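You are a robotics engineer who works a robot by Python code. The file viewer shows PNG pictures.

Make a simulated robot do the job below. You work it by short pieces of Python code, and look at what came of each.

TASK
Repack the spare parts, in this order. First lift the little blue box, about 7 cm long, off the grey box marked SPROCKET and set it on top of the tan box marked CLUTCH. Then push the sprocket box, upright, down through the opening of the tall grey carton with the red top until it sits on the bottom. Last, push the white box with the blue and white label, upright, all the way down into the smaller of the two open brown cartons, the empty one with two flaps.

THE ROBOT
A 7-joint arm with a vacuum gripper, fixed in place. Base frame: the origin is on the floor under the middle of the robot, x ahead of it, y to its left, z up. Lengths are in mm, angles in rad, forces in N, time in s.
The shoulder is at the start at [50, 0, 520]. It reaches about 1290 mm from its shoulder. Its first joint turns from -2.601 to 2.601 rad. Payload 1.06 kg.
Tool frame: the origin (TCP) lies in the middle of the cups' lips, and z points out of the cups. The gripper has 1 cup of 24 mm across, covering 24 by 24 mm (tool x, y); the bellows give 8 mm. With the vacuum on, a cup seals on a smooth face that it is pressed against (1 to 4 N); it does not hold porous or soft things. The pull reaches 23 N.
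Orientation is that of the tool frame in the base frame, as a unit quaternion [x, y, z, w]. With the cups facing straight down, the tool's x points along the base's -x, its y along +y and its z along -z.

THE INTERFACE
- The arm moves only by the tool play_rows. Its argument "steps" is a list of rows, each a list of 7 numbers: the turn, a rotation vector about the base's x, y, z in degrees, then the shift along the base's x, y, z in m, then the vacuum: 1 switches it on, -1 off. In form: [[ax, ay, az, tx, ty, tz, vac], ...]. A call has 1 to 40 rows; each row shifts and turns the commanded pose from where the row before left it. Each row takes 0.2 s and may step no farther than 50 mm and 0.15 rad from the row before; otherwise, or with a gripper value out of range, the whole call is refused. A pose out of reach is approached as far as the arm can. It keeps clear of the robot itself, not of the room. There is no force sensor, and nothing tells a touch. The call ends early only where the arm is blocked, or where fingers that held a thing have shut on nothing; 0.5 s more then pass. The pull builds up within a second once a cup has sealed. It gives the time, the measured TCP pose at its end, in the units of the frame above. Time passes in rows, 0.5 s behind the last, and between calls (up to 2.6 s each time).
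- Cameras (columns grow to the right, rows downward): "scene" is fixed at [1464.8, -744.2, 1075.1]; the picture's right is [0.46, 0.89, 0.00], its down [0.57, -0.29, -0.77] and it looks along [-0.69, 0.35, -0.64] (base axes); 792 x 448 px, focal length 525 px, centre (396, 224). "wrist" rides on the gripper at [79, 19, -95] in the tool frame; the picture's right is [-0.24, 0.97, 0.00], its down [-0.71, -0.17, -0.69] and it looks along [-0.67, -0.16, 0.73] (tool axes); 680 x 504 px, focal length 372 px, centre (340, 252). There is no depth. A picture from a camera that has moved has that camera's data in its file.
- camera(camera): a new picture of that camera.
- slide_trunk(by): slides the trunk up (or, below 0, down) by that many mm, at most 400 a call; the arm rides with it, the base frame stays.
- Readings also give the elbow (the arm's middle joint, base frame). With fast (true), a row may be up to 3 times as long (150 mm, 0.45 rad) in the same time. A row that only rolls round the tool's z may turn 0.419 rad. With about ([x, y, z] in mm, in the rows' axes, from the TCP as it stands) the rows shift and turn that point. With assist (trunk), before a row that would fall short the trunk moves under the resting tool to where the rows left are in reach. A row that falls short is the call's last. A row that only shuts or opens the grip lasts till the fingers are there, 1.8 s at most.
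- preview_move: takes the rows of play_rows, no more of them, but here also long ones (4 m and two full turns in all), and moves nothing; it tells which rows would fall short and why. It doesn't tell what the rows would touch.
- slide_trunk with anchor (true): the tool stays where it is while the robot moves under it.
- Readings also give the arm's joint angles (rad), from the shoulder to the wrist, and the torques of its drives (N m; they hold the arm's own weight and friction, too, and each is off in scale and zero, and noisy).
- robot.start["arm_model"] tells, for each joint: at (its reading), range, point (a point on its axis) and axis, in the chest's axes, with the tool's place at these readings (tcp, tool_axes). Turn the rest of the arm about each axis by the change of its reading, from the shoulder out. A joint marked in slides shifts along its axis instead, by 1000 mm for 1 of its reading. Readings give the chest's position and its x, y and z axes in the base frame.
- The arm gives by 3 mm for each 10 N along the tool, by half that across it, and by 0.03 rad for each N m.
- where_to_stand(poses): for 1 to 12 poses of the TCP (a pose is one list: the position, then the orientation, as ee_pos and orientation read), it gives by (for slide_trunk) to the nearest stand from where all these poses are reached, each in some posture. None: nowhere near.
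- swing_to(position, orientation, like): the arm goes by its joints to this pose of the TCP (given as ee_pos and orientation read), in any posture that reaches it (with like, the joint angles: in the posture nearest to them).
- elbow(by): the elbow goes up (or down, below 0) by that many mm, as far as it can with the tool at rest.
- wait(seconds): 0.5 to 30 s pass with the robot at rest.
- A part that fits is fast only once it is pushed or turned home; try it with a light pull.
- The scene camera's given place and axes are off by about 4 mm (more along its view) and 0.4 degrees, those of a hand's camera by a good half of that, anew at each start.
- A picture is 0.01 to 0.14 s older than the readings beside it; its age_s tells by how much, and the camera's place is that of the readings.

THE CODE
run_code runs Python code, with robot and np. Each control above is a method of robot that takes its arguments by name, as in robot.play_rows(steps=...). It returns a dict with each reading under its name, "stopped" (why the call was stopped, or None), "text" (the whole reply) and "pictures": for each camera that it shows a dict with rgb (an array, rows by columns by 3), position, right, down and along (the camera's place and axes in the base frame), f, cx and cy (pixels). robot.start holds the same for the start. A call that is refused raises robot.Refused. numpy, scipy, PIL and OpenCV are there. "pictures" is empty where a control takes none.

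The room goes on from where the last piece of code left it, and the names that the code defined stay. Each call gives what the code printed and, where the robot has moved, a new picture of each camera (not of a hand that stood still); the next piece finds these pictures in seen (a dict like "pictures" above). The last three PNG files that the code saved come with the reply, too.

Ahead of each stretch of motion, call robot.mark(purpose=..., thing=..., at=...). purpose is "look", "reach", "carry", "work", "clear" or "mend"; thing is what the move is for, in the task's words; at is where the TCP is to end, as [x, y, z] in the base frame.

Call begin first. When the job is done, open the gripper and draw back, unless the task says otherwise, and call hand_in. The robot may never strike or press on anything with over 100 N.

Request:
begin()

```text
The code runs in /workdir/runs/start0.
t: 0.0
ee_pos: [632.2, -247.0, 400.0]
orientation: [0.0, 1.0, 0.0, -0.001]
joint angles: [0.401, 1.686, 0.054, 0.101, 0.0, -1.686, -0.401]
joint torques: [-1.05, 14.96, 5.06, 5.48, -0.05, 0.01, 0.18]
elbow: [540.1, -207.7, 582.3]
trunk travel left (down, up): [-15.0, 695.0]
chest position: [-0.4, -0.7, 521.1]
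chest axes: [[1.0, 0.0, 0.0], [0.0, 1.0, 0.0], [0.0, 0.0, 1.0]]
at 0 s; pictures: scene, wrist
```

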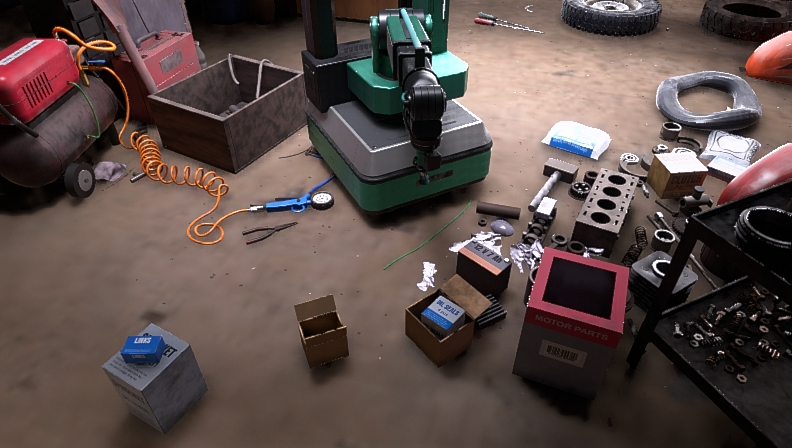

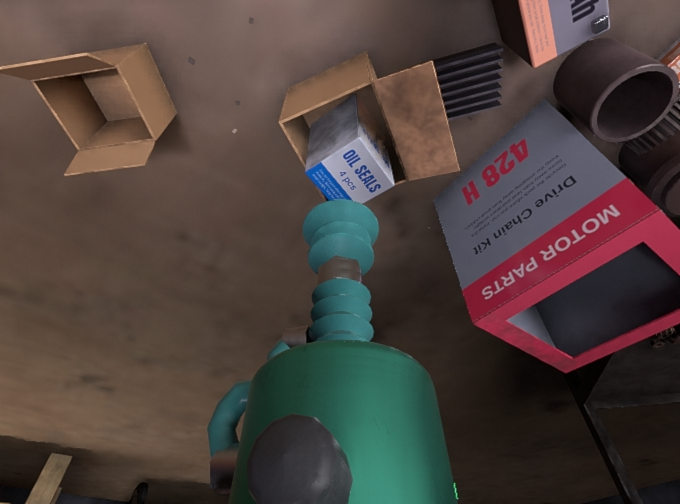

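```python
from PIL import Image
import cv2
S=robot.start
print({k:v for k,v in S.items() if k!='pictures'})
for k,p in S['pictures'].items():
    print(k,{a:b for a,b in p.items() if a!='rgb'})
def crop(p,x0,y0,x1,y1,s,name,gam=1.0):
    im=p['rgb'][y0:y1,x0:x1]
    im=(255*(im/255.)**gam).astype(np.uint8)
    im=cv2.resize(im,None,fx=s,fy=s,interpolation=cv2.INTER_CUBIC)
    Image.fromarray(im).save(name)
sc=S['pictures']['scene']; w0=S['pictures']['wrist']
crop(sc,0,0,792,448,2,'a.png',0.7)
crop(sc,80,300,240,448,6,'b.png',0.7)
crop(sc,520,100,792,260,5,'c.png',0.8)
```

```text
{'stopped': None, 'text': 't: 0.0\nee_pos: [632.2, -247.0, 400.0]\norientation: [0.0, 1.0, 0.0, -0.001]\njoint angles: [0.401, 1.686, 0.054, 0.101, 0.0, -1.686, -0.401]\njoint torques: [-1.05, 14.96, 5.06, 5.48, -0.05, 0.01, 0.18]\nelbow: [540.1, -207.7, 582.3]\ntrunk travel left (down, up): [-15.0, 695.0]\nchest position: [-0.4, -0.7, 521.1]\nchest axes: [[1.0, 0.0, 0.0], [0.0, 1.0, 0.0], [0.0, 0.0, 1.0]]', 't': 0.0, 'ee_pos': [632.2, -247.0, 400.0], 'orientation': [0.0, 1.0, 0.0, -0.001], 'joint angles': [0.401, 1.686, 0.054, 0.101, 0.0, -1.686, -0.401], 'joint torques': [-1.05, 14.96, 5.06, 5.48, -0.05, 0.01, 0.18], 'elbow': [540.1, -207.7, 582.3], 'trunk travel left (down, up)': [-15.0, 695.0], 'chest position': [-0.4, -0.7, 521.1], 'chest axes': [[1.0, 0.0, 0.0], [0.0, 1.0, 0.0], [0.0, 0.0, 1.0]], 'arm_model': {'at': [0.40143, 1.68599, 0.0548, 0.10158, 0.0, -1.68599, -0.40143], 'range': [[-2.56563, 2.56563], [0.66323, 2.40855], [0.0, 0.31416], [0.0, 0.31416], [-2.86234, 2.86234], [-2.00713, 2.00713], [-3.00197, 3.00197]], 'point': [[50.0, 0.0, -129.9], [50.0, 0.0, 0.1], [429.3, -161.1, 47.7], [540.6, -208.3, 61.7], [540.6, -208.3, 61.7], [632.0, -247.1, 73.2], [632.0, -247.1, 8.2]], 'axis':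 [[0.0, 0.0, -1.0], [-0.3908, -0.9205, 0.0], [0.9144, -0.3882, 0.1149], [0.9144, -0.3882, 0.1149], [0.9144, -0.3882, 0.1149], [-0.3908, -0.9205, 0.0], [0.0, 0.0, -1.0]], 'slides': [False, False, True, True, False, False, False], 'tcp': [632.0, -247.1, -119.8], 'tool_axes': [[-1.0, 0.0, 0.0], [0.0, 1.0, 0.0], [0.0, 0.0, -1.0]]}}
scene {'position': array([1464.8, -744.2, 1075.1]), 'right': array([0.455 , 0.8905, 0.    ]), 'down': array([ 0.5687, -0.2906, -0.7695]), 'along': array([-0.6853,  0.3501, -0.6386]), 'f': 525.0, 'cx': 396.0, 'cy': 224.0, 'age_s': 0.076}
wrist {'position': array([ 552.4, -227.2,  495.1]), 'right': array([ 2.344e-01,  9.721e-01, -8.000e-04]), 'down': array([ 0.7077, -0.17  ,  0.6858]), 'along': array([ 0.6665, -0.1614, -0.7278]), 'f': 372.2, 'cx': 340.0, 'cy': 252.0, 'age_s': 0.086}
at 0 s; pictures: a.png, b.png, c.png
```

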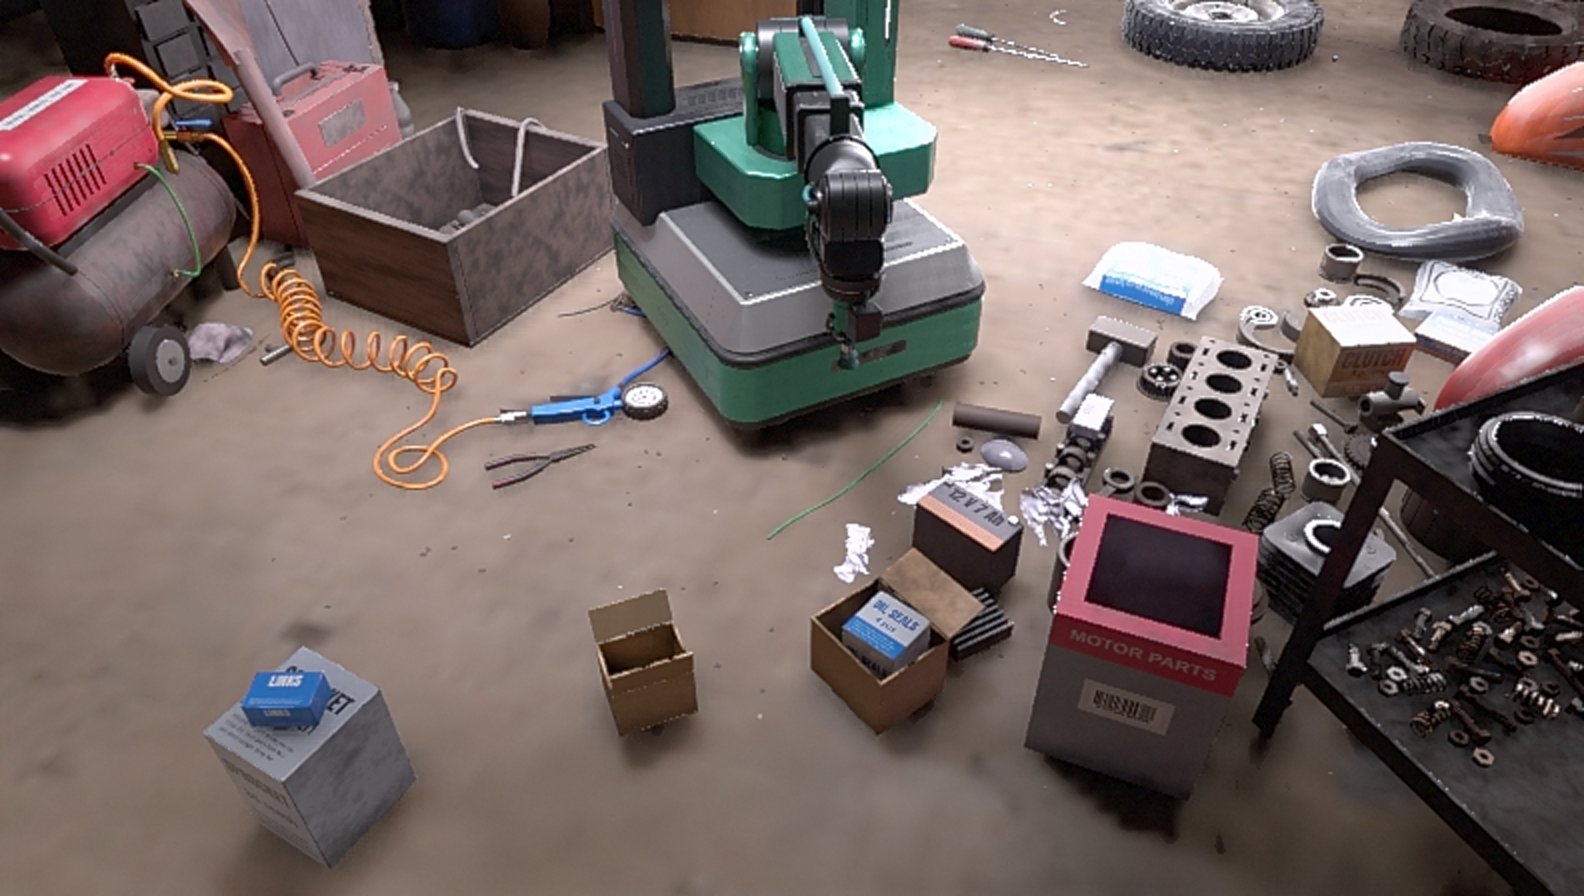

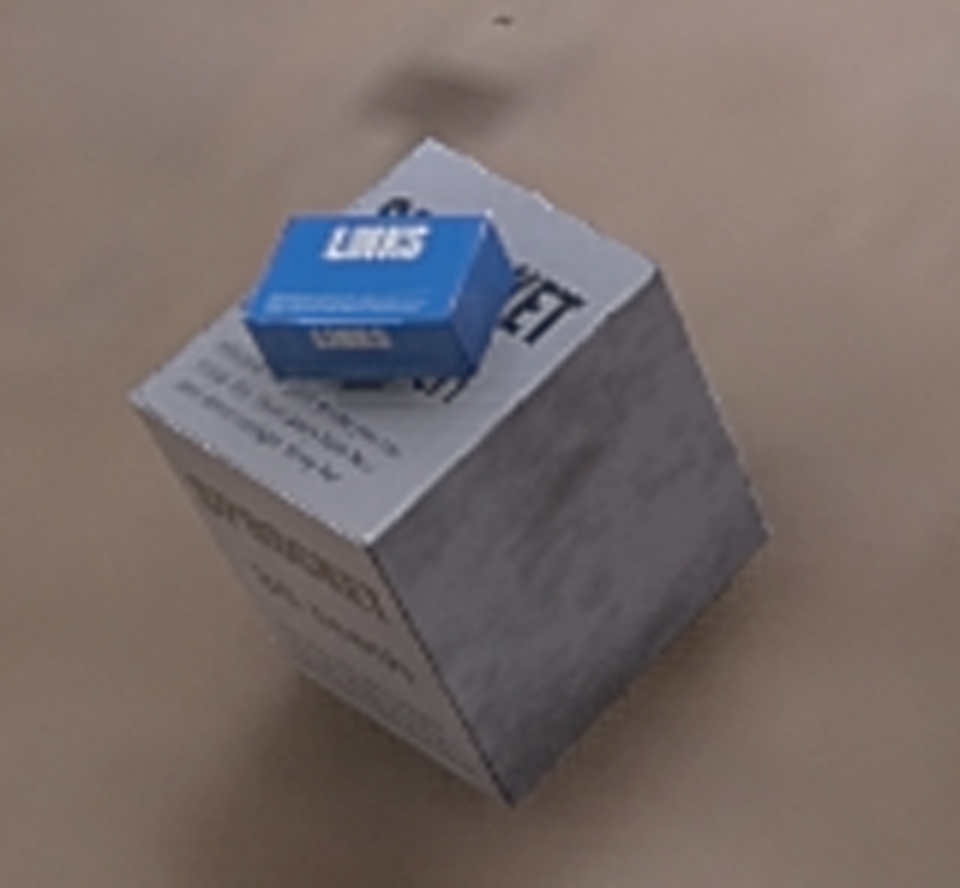

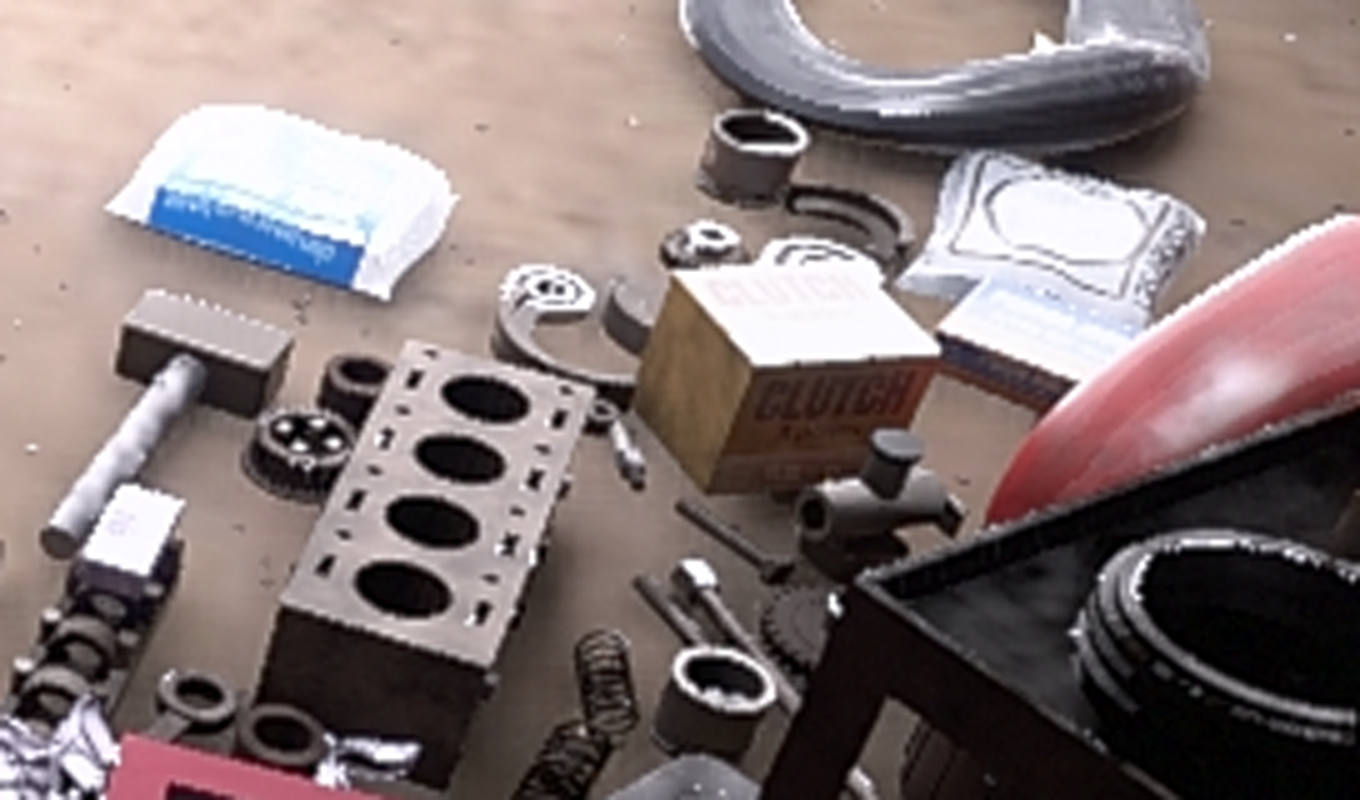

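```python
crop(sc,270,280,370,380,9,'a.png',0.6)
crop(sc,390,260,510,380,8,'b.png',0.6)
crop(sc,500,235,650,410,6,'c.png',0.6)
```

```text
at 0 s; pictures: a.png, b.png, c.png
```

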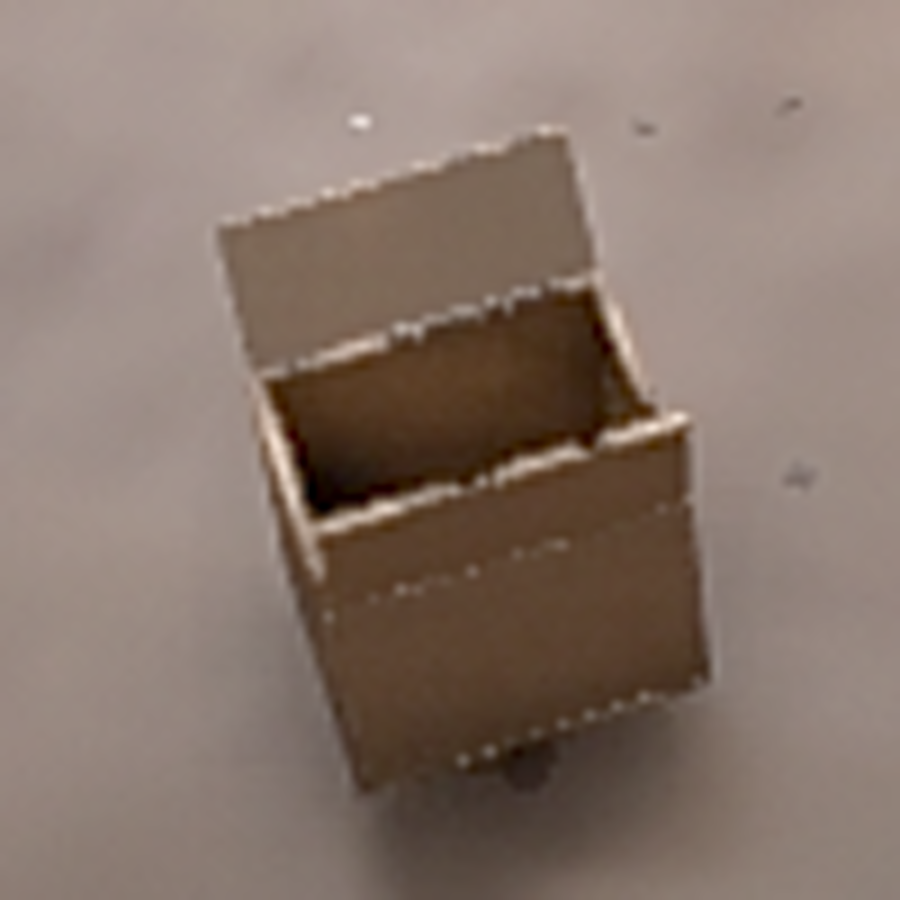

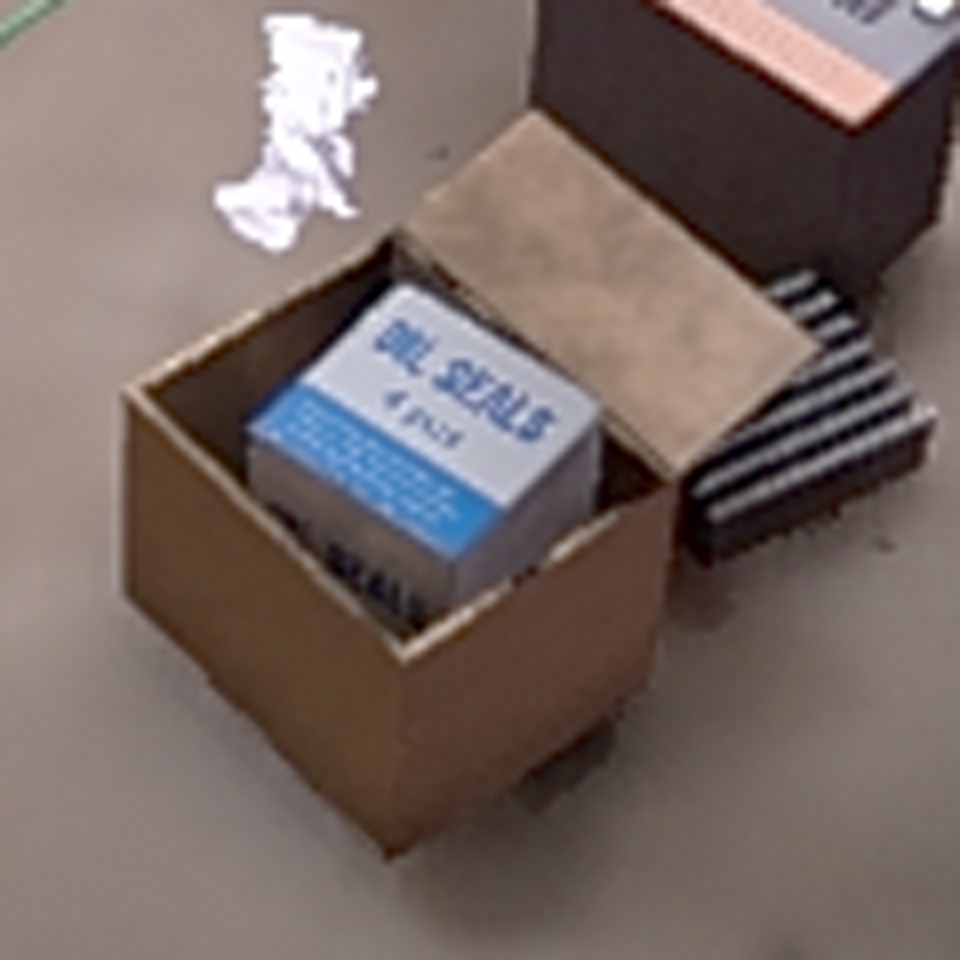

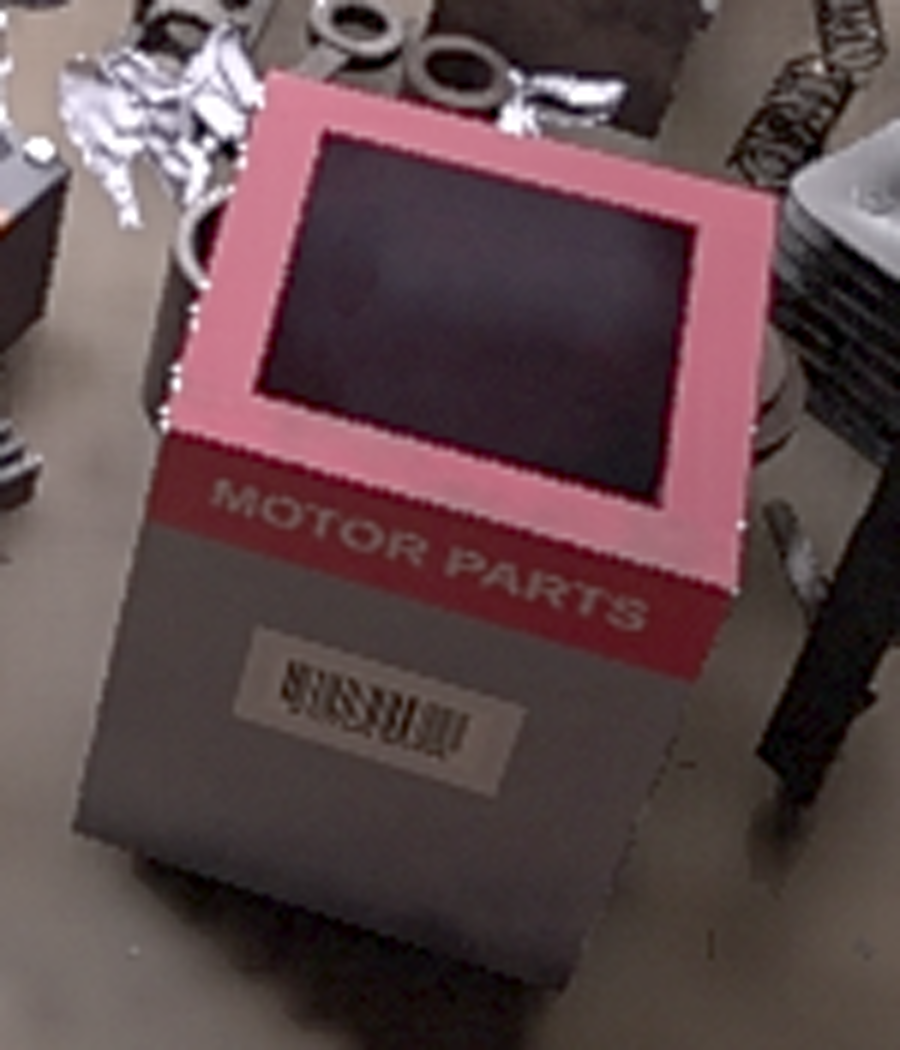

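```python
crop(w0,0,20,200,200,5,'a.png',0.8)
crop(w0,260,30,480,230,5,'b.png',0.8)
crop(w0,420,80,680,390,4,'c.png',0.8)
```

```text
at 0 s; pictures: a.png, b.png, c.png
```

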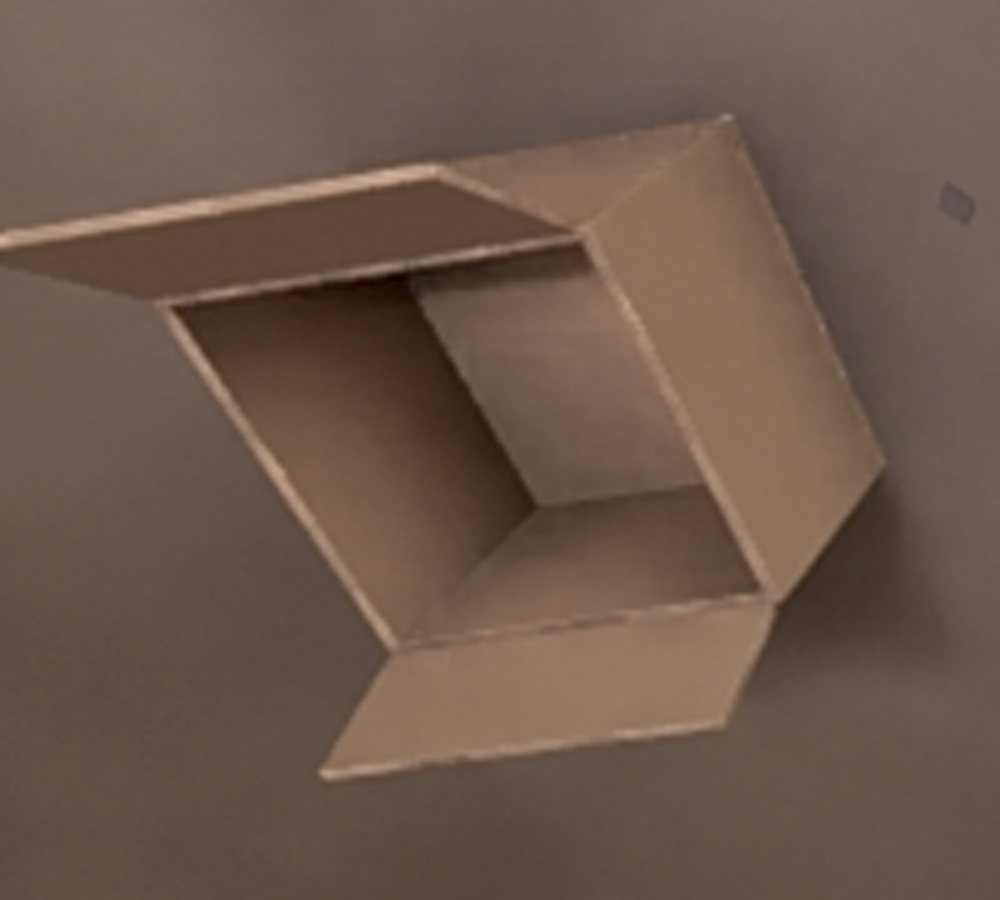

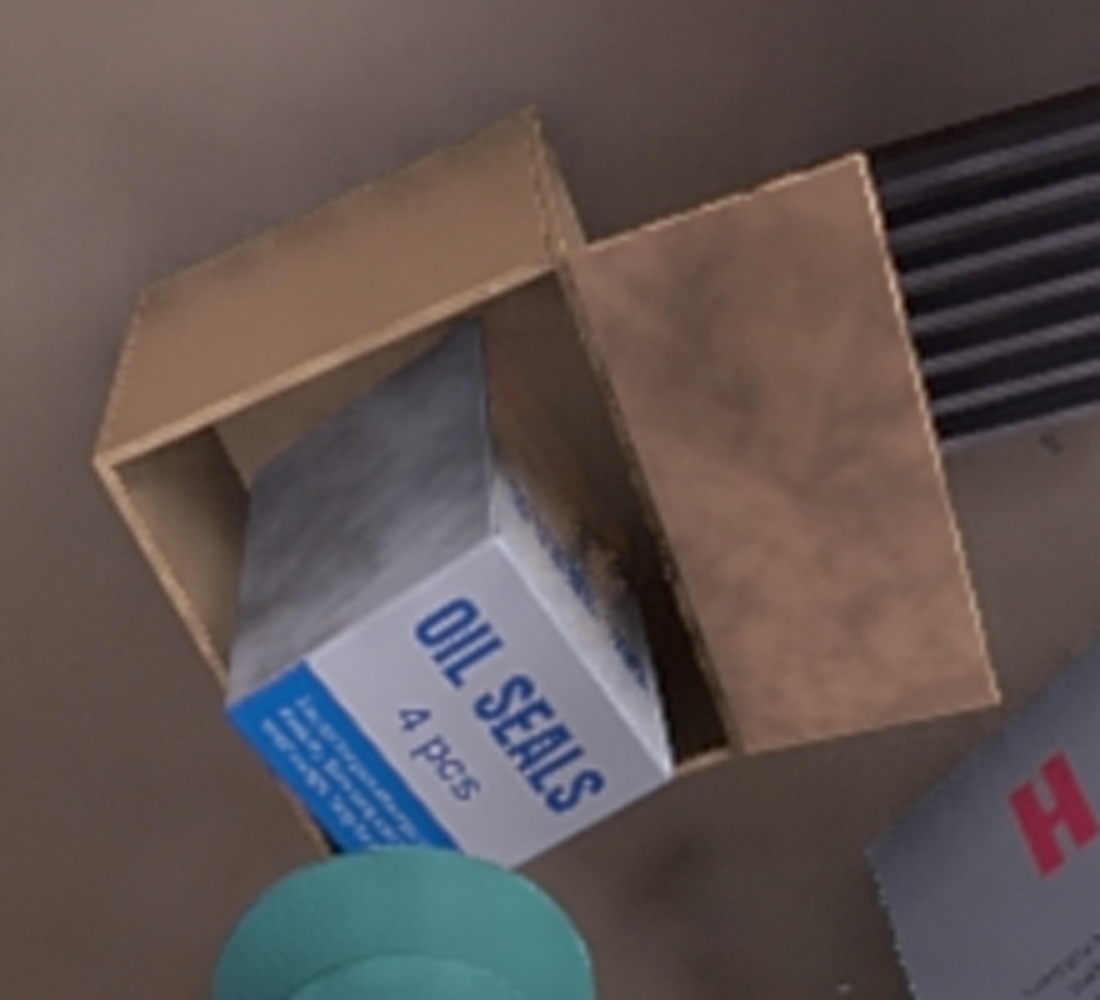

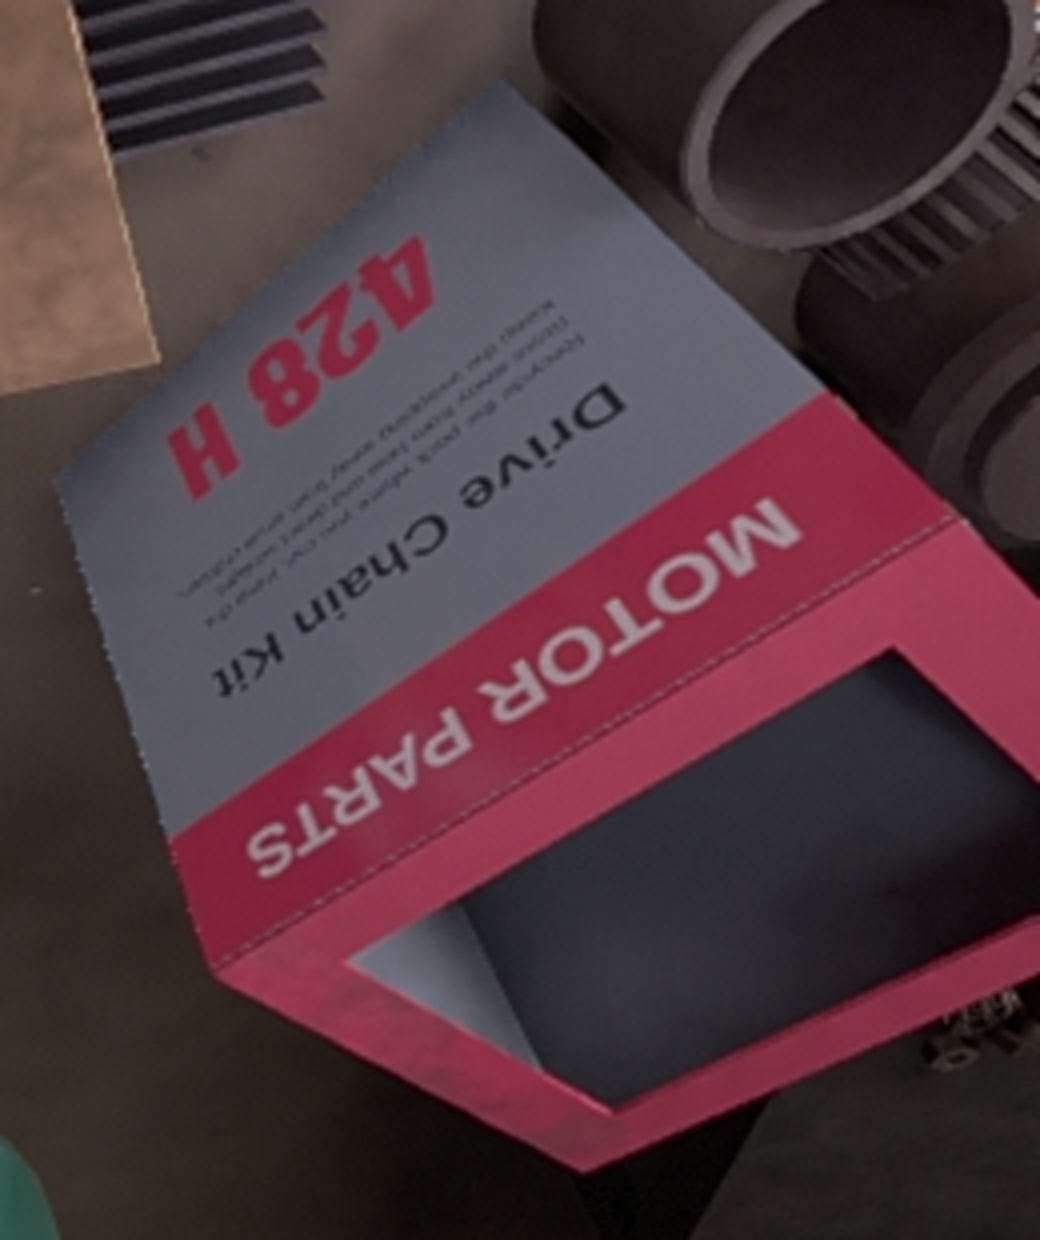

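```python
np.set_printoptions(precision=1,suppress=True,linewidth=150)
def ray(p,u,v):
    d=np.array(p['along'])+np.array(p['right'])*(u-p['cx'])/p['f']+np.array(p['down'])*(v-p['cy'])/p['f']
    return np.array(p['position'],float),d/np.linalg.norm(d)
def onz(p,uv,z):
    o,d=ray(p,*uv); return o+d*(z-o[2])/d[2]
def proj(p,X):
    X=np.array(X,float)-p['position']
    z=X@p['along']
    return np.stack([p['cx']+p['f']*(X@p['right'])/z,p['cy']+p['f']*(X@p['down'])/z],-1)
def tri(obs):
    A=np.zeros((3,3));b=np.zeros(3)
    for p,uv in obs:
        o,d=ray(p,*uv);M=np.eye(3)-np.outer(d,d);A+=M;b+=M@o
    X=np.linalg.solve(A,b)
    return X,[proj(p,X)-uv for p,uv in obs]
def C(x0,y0,s): return lambda u,v:np.array([x0+u/s,y0+v/s])
def vert(p,top,bot,z0=0):
    B=onz(p,bot,z0);o,d=ray(p,*top)
    t=((B-o)[:2]@d[:2])/(d[:2]@d[:2]);return B,o+t*d
c=C(80,300,6)
print('sprocket',vert(sc,c(368,547),c(511,807)),vert(sc,c(659,263),c(773,535)),vert(sc,c(128,401),c(300,670)))
for h in (140,150,160):
    P=[onz(sc,c(*q),h) for q in [(368,547),(659,263),(430,137),(128,401)]]
    print(h,P,[np.linalg.norm(P[i]-P[i-1]).round(1) for i in range(4)])
c=C(520,100,5)
print('clutch',vert(sc,c(752,367),c(706,492)),vert(sc,c(672,270),c(633,405)))
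cs=C(500,235,6);cw=C(420,80,4)
print('tall')
for a,b in [((268,70),(962,517)),((167,428),(213,972)),((737,592),(585,1173)),((323,130),(893,647)),((254,392),(343,962)),((661,508),(612,1115)),((75,828),(53,482))]:
    print(tri([(sc,cs(*a)),(w0,cw(*b))]))
cs=C(390,260,8);cw=C(260,30,5)
print('oil')
for a,b in [((402,283),(497,538)),((250,428),(227,712)),((603,402),(672,773)),((124,390),(95,462)),((535,110),(862,153)),((822,347),(999,700)),((127,595),(143,293))]:
    print(tri([(sc,cs(*a)),(w0,cw(*b))]))
cs=C(270,280,9);cw=C(0,20,5)
print('small')
for a,b in [((255,375),(160,303)),((598,275),(585,230)),((565,130),(437,168)),((690,417),(725,725)),((318,527),(322,775)),((692,500),(775,600)),((325,615),(393,652)),((712,680),(885,465))]:
    print(tri([(sc,cs(*a)),(w0,cw(*b))]))
```

```text
sprocket (array([ 718.7, -923.5,    0. ]), array([ 718.7, -923.7,  165.7])) (array([ 648.6, -816. ,    0. ]), array([ 648.7, -817.5,  170. ])) (array([ 626.4, -985.4,    0. ]), array([ 627.1, -988. ,  171.3]))
140 [array([ 697.6, -928.8,  140. ]), array([ 621.7, -819.9,  140. ]), array([ 521.9, -886.3,  140. ]), array([ 598.1, -996.5,  140. ])] [np.float64(120.4), np.float64(132.7), np.float64(119.8), np.float64(134.0)]
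150 [array([ 705.8, -926.8,  150. ]), array([ 630.7, -819.1,  150. ]), array([ 532. , -884.8,  150. ]), array([ 607.3, -993.8,  150. ])] [np.float64(119.1), np.float64(131.3), np.float64(118.5), np.float64(132.5)]
160 [array([ 714. , -924.8,  160. ]), array([ 639.7, -818.3,  160. ]), array([ 542.1, -883.2,  160. ]), array([ 616.6, -991.1,  160. ])] [np.float64(117.8), np.float64(129.9), np.float64(117.3), np.float64(131.1)]
clutch (array([600.6, 711.9,   0. ]), array([598.5, 710.7, 101.6])) (array([503.4, 748.2,   0. ]), array([497.9, 744.6, 110.3]))
tall
(array([801.7,  -8. , 238.5]), [array([ 0.4, -0.4]), array([-2. , -0.4])])
(array([ 933.4, -161.2,  237.8]), [array([ 0.2, -0.1]), array([-0.4, -0.1])])
(array([1077.9,  -38.6,  239.4]), [array([ 0.2, -0.3]), array([-0.6, -0.2])])
(array([838.8, -11.3, 238.6]), [array([ 0.5, -0.5]), array([-2.2, -0.5])])
(array([ 935.1, -125.2,  239.5]), [array([-0., -0.]), array([0., 0.])])
(array([1040.1,  -36. ,  240. ]), [array([-0., -0.]), array([-0.,  0.])])
(array([ 932.8, -161.4,   -2.4]), [array([-0.8,  0.2]), array([1.2, 0.3])])
oil
(array([ 735.2, -250.3,  123.2]), [array([-0.1, -0. ]), array([0., 0.])])
(array([ 763.2, -319. ,  121.7]), [array([-0.1, -0. ]), array([0.1, 0. ])])
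(array([ 802.8, -221.8,  122.8]), [array([-0.2,  0. ]), array([0.3, 0.1])])
(array([ 711.4, -334.6,   94. ]), [array([-0.5, -0.1]), array([1.1, 0.3])])
(array([ 680.7, -167.5,  111. ]), [array([-0.1, -0. ]), array([0.2, 0. ])])
(array([ 807.5, -144.8,  112.5]), [array([-0.1, -0. ]), array([0.1, 0. ])])
(array([ 711. , -333. ,   -6.1]), [array([-0.9, -0.1]), array([1.6, 0.5])])
small
(array([ 613.2, -579.6,   76.9]), [array([-1.3, -0.8]), array([4.2, 1.1])])
(array([ 621.8, -483.2,   74.9]), [array([-1.1, -0.5]), array([3.2, 1. ])])
(array([ 599.8, -481. ,  111.4]), [array([-1.1, -0.5]), array([3.6, 1.1])])
(array([ 714.1, -491.8,  119. ]), [array([-1.2, -0.5]), array([2.8, 0.6])])
(array([ 703.7, -588.9,  119.8]), [array([-1.4, -0.7]), array([3.7, 0.5])])
(array([ 705.6, -490.9,   75.4]), [array([-1.3, -0.5]), array([3. , 0.7])])
(array([ 695.9, -589.6,   75.4]), [array([-1.5, -0.7]), array([3.6, 0.7])])
(array([ 705.8, -489.9,   -3.3]), [array([-1.2, -0.4]), array([2.4, 0.6])])
at 0 s; pictures: none, as the robot has not moved
```

```python
c=C(80,300,6)
print('blue',vert(sc,c(449,318),c(476,378),168),vert(sc,c(243,318),c(274,378),168),vert(sc,c(487,213),c(513,272),168))
for h in (196,200):
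    P=[onz(sc,c(*q),h) for q in [(290,215),(487,213),(449,318),(243,318)]]
    print(h,P,np.mean(P,0),[np.linalg.norm(P[i]-P[i-1]).round(1) for i in range(4)])
c=C(520,100,5)
for h in (100,105):
    P=[onz(sc,c(*q),h) for q in [(672,270),(868,264),(941,354),(752,367)]]
    print(h,P,np.mean(P,0),[np.linalg.norm(P[i]-P[i-1]).round(1) for i in range(4)])
print('cart',vert(sc,(692,216),(631,369)))
print('tcp px',proj(sc,S['ee_pos']),proj(w0,S['ee_pos']), proj(sc,w0['position']))
crop(sc,390,70,470,200,8,'a.png',0.5)
crop(sc,600,130,792,448,3,'b.png',0.5)
crop(sc,635,140,725,210,12,'c.png',1.3)
print(robot.preview_move(steps=[[0,0,-45,0,-0.65,-0.12,-1]])['text'])
```

```text
blue (array([ 668.1, -882.3,  168. ]), array([ 668. , -881.9,  201.1])) (array([ 636.7, -943.8,  168. ]), array([ 636.5, -943.4,  201.1])) (array([ 627.5, -864.2,  168. ]), array([ 627.5, -864.1,  200.7]))
196 [array([ 592.7, -925.8,  196. ]), array([ 623. , -864.7,  196. ]), array([ 663.3, -882.7,  196. ]), array([ 631.7, -944.5,  196. ])] [ 627.7 -904.4  196. ] [np.float64(43.3), np.float64(68.2), np.float64(44.2), np.float64(69.5)]
200 [array([ 596.7, -925. ,  200. ]), array([ 626.8, -864.2,  200. ]), array([ 667., -882.,  200.]), array([ 635.5, -943.6,  200. ])] [ 631.5 -903.7  200. ] [np.float64(43.1), np.float64(67.9), np.float64(44.0), np.float64(69.1)]
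100 [array([487.6, 760.6, 100. ]), array([544. , 888.1, 100. ]), array([643.2, 837. , 100. ]), array([597. , 713.1, 100. ])] [567.9 799.7 100. ] [np.float64(119.3), np.float64(139.4), np.float64(111.6), np.float64(132.3)]
105 [array([492.6, 752.8, 105. ]), array([548.7, 879.7, 105. ]), array([647.4, 828.9, 105. ]), array([601.5, 705.6, 105. ])] [572.5 791.8 105. ] [np.float64(118.7), np.float64(138.7), np.float64(111.1), np.float64(131.6)]
cart (array([1054.8,  100.1,    0. ]), array([1038. ,   91.6,  463.5]))
tcp px [424.5 180. ] [338.6 236.1] [416.2 124.6]
every row is in reach
at 0 s; pictures: scene, wrist, a.png, b.png, c.png
```

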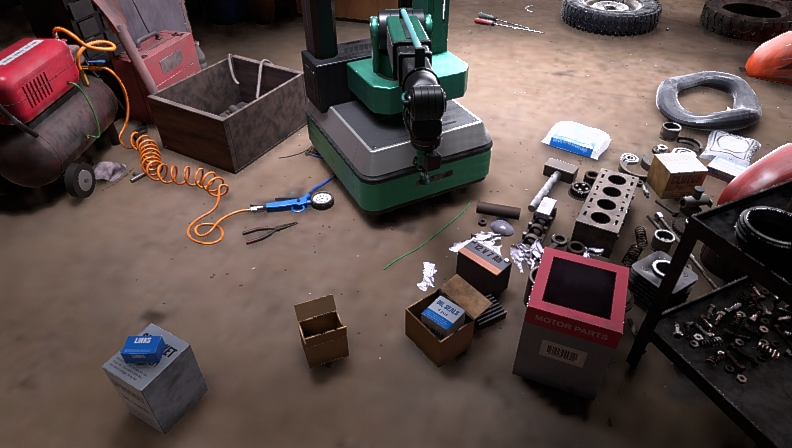

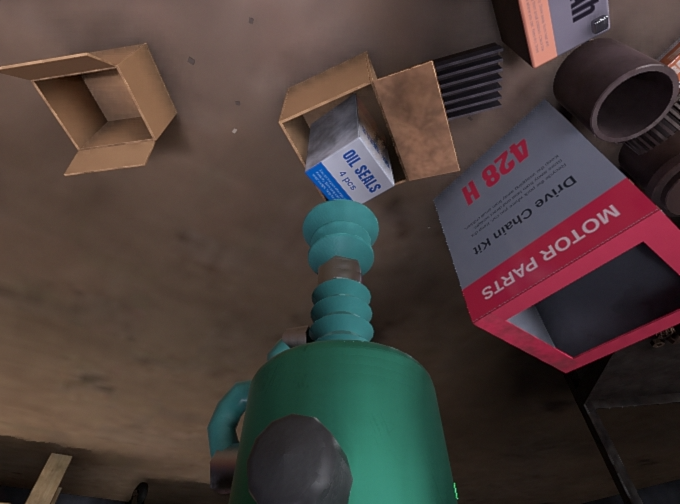

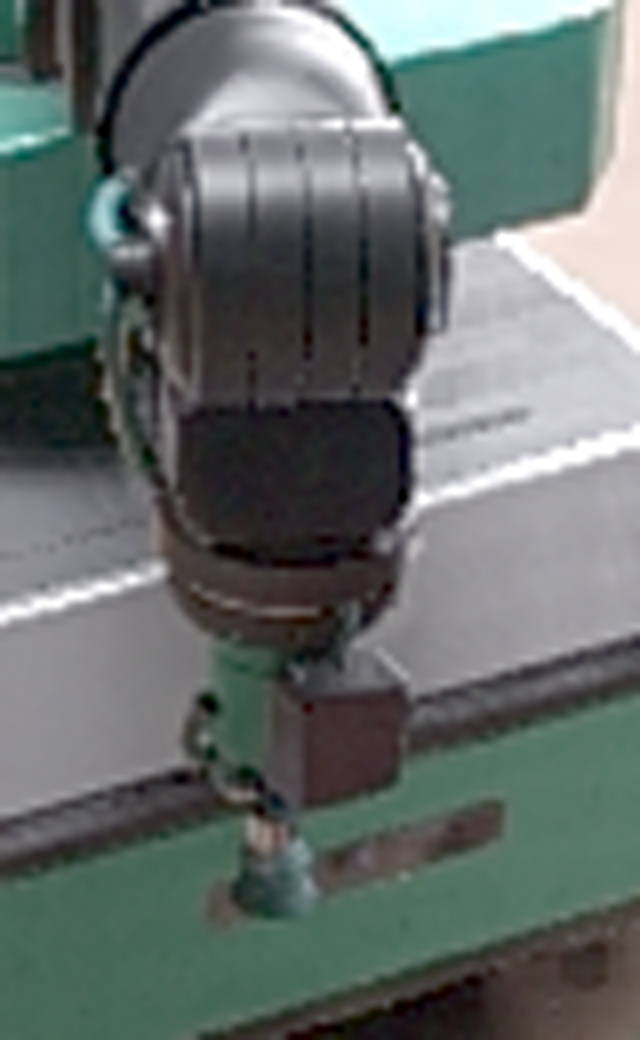

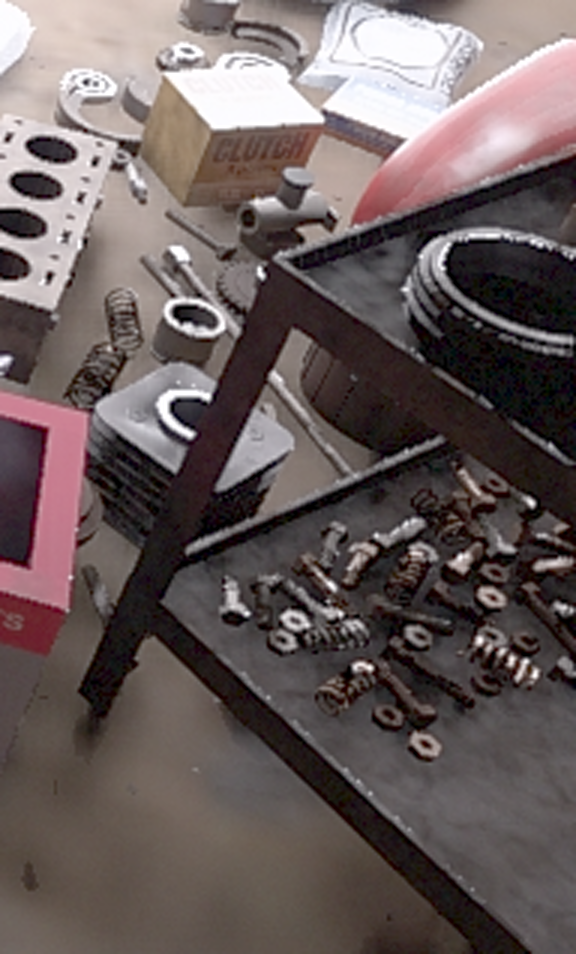

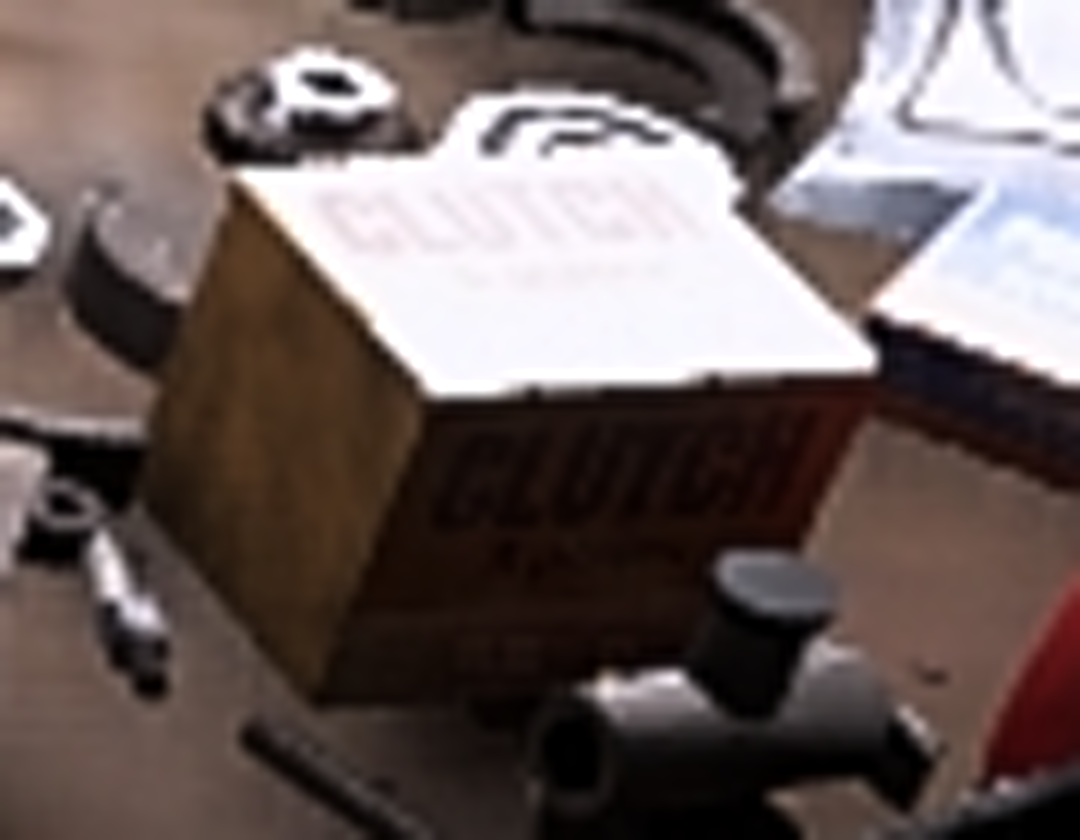

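```python
from scipy.spatial.transform import Rotation as Rot
from scipy.optimize import least_squares
cmd=np.array([632.2,-247.0,400.0,0.0])  # x,y,z,yaw(deg)
LOG=[]
def round_path(W,r):
    W=[np.array(w,float) for w in W]; pts=[W[0]]
    for i in range(1,len(W)-1):
        a,b,c=W[i-1],W[i],W[i+1]
        ri=r[i-1] if np.ndim(r) else r
        la=np.linalg.norm((a-b)[:3]);lc=np.linalg.norm((c-b)[:3])
        p=b+(a-b)*min(ri/la,0.5 if i>1 else 1);q=b+(c-b)*min(ri/lc,0.5 if i<len(W)-2 else 1)
        for t in np.linspace(0,1,30): pts.append((1-t)**2*p+2*t*(1-t)*b+t*t*q)
    pts.append(W[-1]); return np.array(pts)
def plan(W,vac,r=60,vmax=46,acc=12,dec=None):
    dec=dec or acc
    P=round_path([cmd]+list(W),r)
    d=np.diff(P,axis=0); ds=np.maximum(np.linalg.norm(d[:,:3],axis=1),np.abs(d[:,3])*46/8.0)
    s=np.r_[0,np.cumsum(ds+1e-9)];L=s[-1]
    g=np.linspace(0,L,4001);m=(g[1:]+g[:-1])/2
    v=np.minimum(vmax,np.minimum(np.sqrt(2*acc*m),np.sqrt(2*dec*(L-m))))
    T=np.r_[0,np.cumsum(np.diff(g)/v)];n=int(np.ceil(T[-1]))
    ss=np.interp(np.linspace(0,T[-1],n+1),T,g)
    Q=np.stack([np.interp(ss,s,P[:,k]) for k in range(4)],1);D=np.diff(Q,axis=0)
    return [[0,0,float(e[3]),float(e[0]/1e3),float(e[1]/1e3),float(e[2]/1e3),vac] for e in D]
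def play(rows):
    global cmd
    r=robot.play_rows(steps=rows)
    a=np.array(rows).sum(0); cmd=cmd+np.r_[a[3:6]*1e3,a[2]]
    LOG.append(r); print(len(rows),'rows; cmd',cmd,'stopped',r['stopped']); print(r['text'])
    return r
sc_b=seen['scene'];w0b=seen['wrist']
# several still pictures, to average out the grain
def avg(cam,n=4):
    ps=[robot.camera(camera=cam)['pictures'][cam] for _ in range(n)]
    p=dict(ps[-1]);p['rgb']=np.mean([q['rgb'] for q in ps],0).round().astype(np.uint8);return p
print(w0b['position'],np.abs(w0b['rgb'].astype(int)-w0['rgb']).mean(),np.abs(sc_b['rgb'].astype(int)-sc['rgb']).mean())
rows=plan([[588,-840,320,0]],-1)
print(robot.preview_move(steps=rows)['text'])
robot.mark(purpose='reach',thing='little blue box',at=[632,-904,199])
r=play(rows)
```

```text
[ 552.4 -227.2  495.1] 7.451455026455027 0.7926765797859547
every row is in reach
17 rows; cmd [ 588. -840.  320.    0.] stopped None
t: 3.8
ee_pos: [588.7, -839.5, 320.8]
orientation: [0.0, 1.0, 0.0, -0.001]
joint angles: [1.002, 1.564, 0.239, 0.278, 0.0, -1.564, -1.002]
joint torques: [-0.25, 24.58, -0.26, 0.53, 0.05, 0.06, 0.19]
elbow: [535.3, -756.1, 511.9]
joints allow a turn about the tool's z of: [4.014, -1.92]
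trunk travel left (down, up): [-15.0, 695.0]
chest position: [-0.4, -0.7, 521.1]
chest axes: [[1.0, 0.0, 0.0], [0.0, 1.0, 0.0001], [0.0, -0.0001, 1.0]]
at 4 s; pictures: scene, wrist
```

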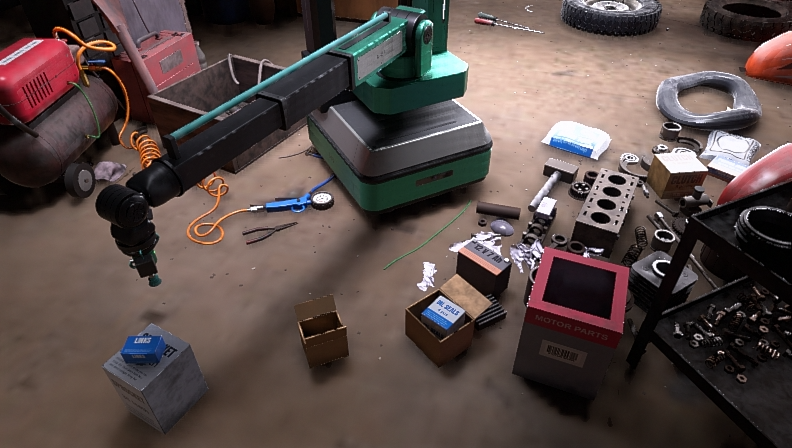

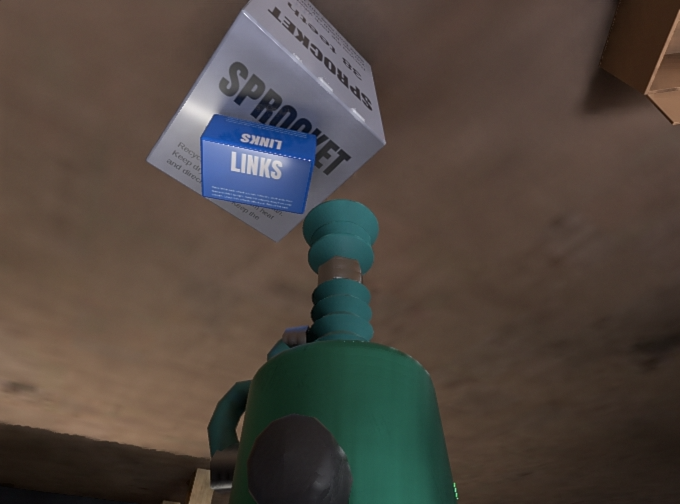

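```python
w1=avg('wrist');s1=avg('scene')
print({a:b for a,b in w1.items() if a!='rgb'}, seen['wrist']['position'])
crop(w1,135,0,400,250,4,'a.png',0.8)
crop(s1,85,170,195,300,7,'b.png',0.5)
```

```text
{'position': array([ 507.8, -820.2,  414.5]), 'right': array([0.2, 1. , 0. ]), 'down': array([ 0.7, -0.2,  0.7]), 'along': array([ 0.7, -0.2, -0.7]), 'f': 372.2, 'cx': 340.0, 'cy': 252.0, 'age_s': 0.083} [ 507.8 -820.2  414.5]
at 4 s; pictures: a.png, b.png
```

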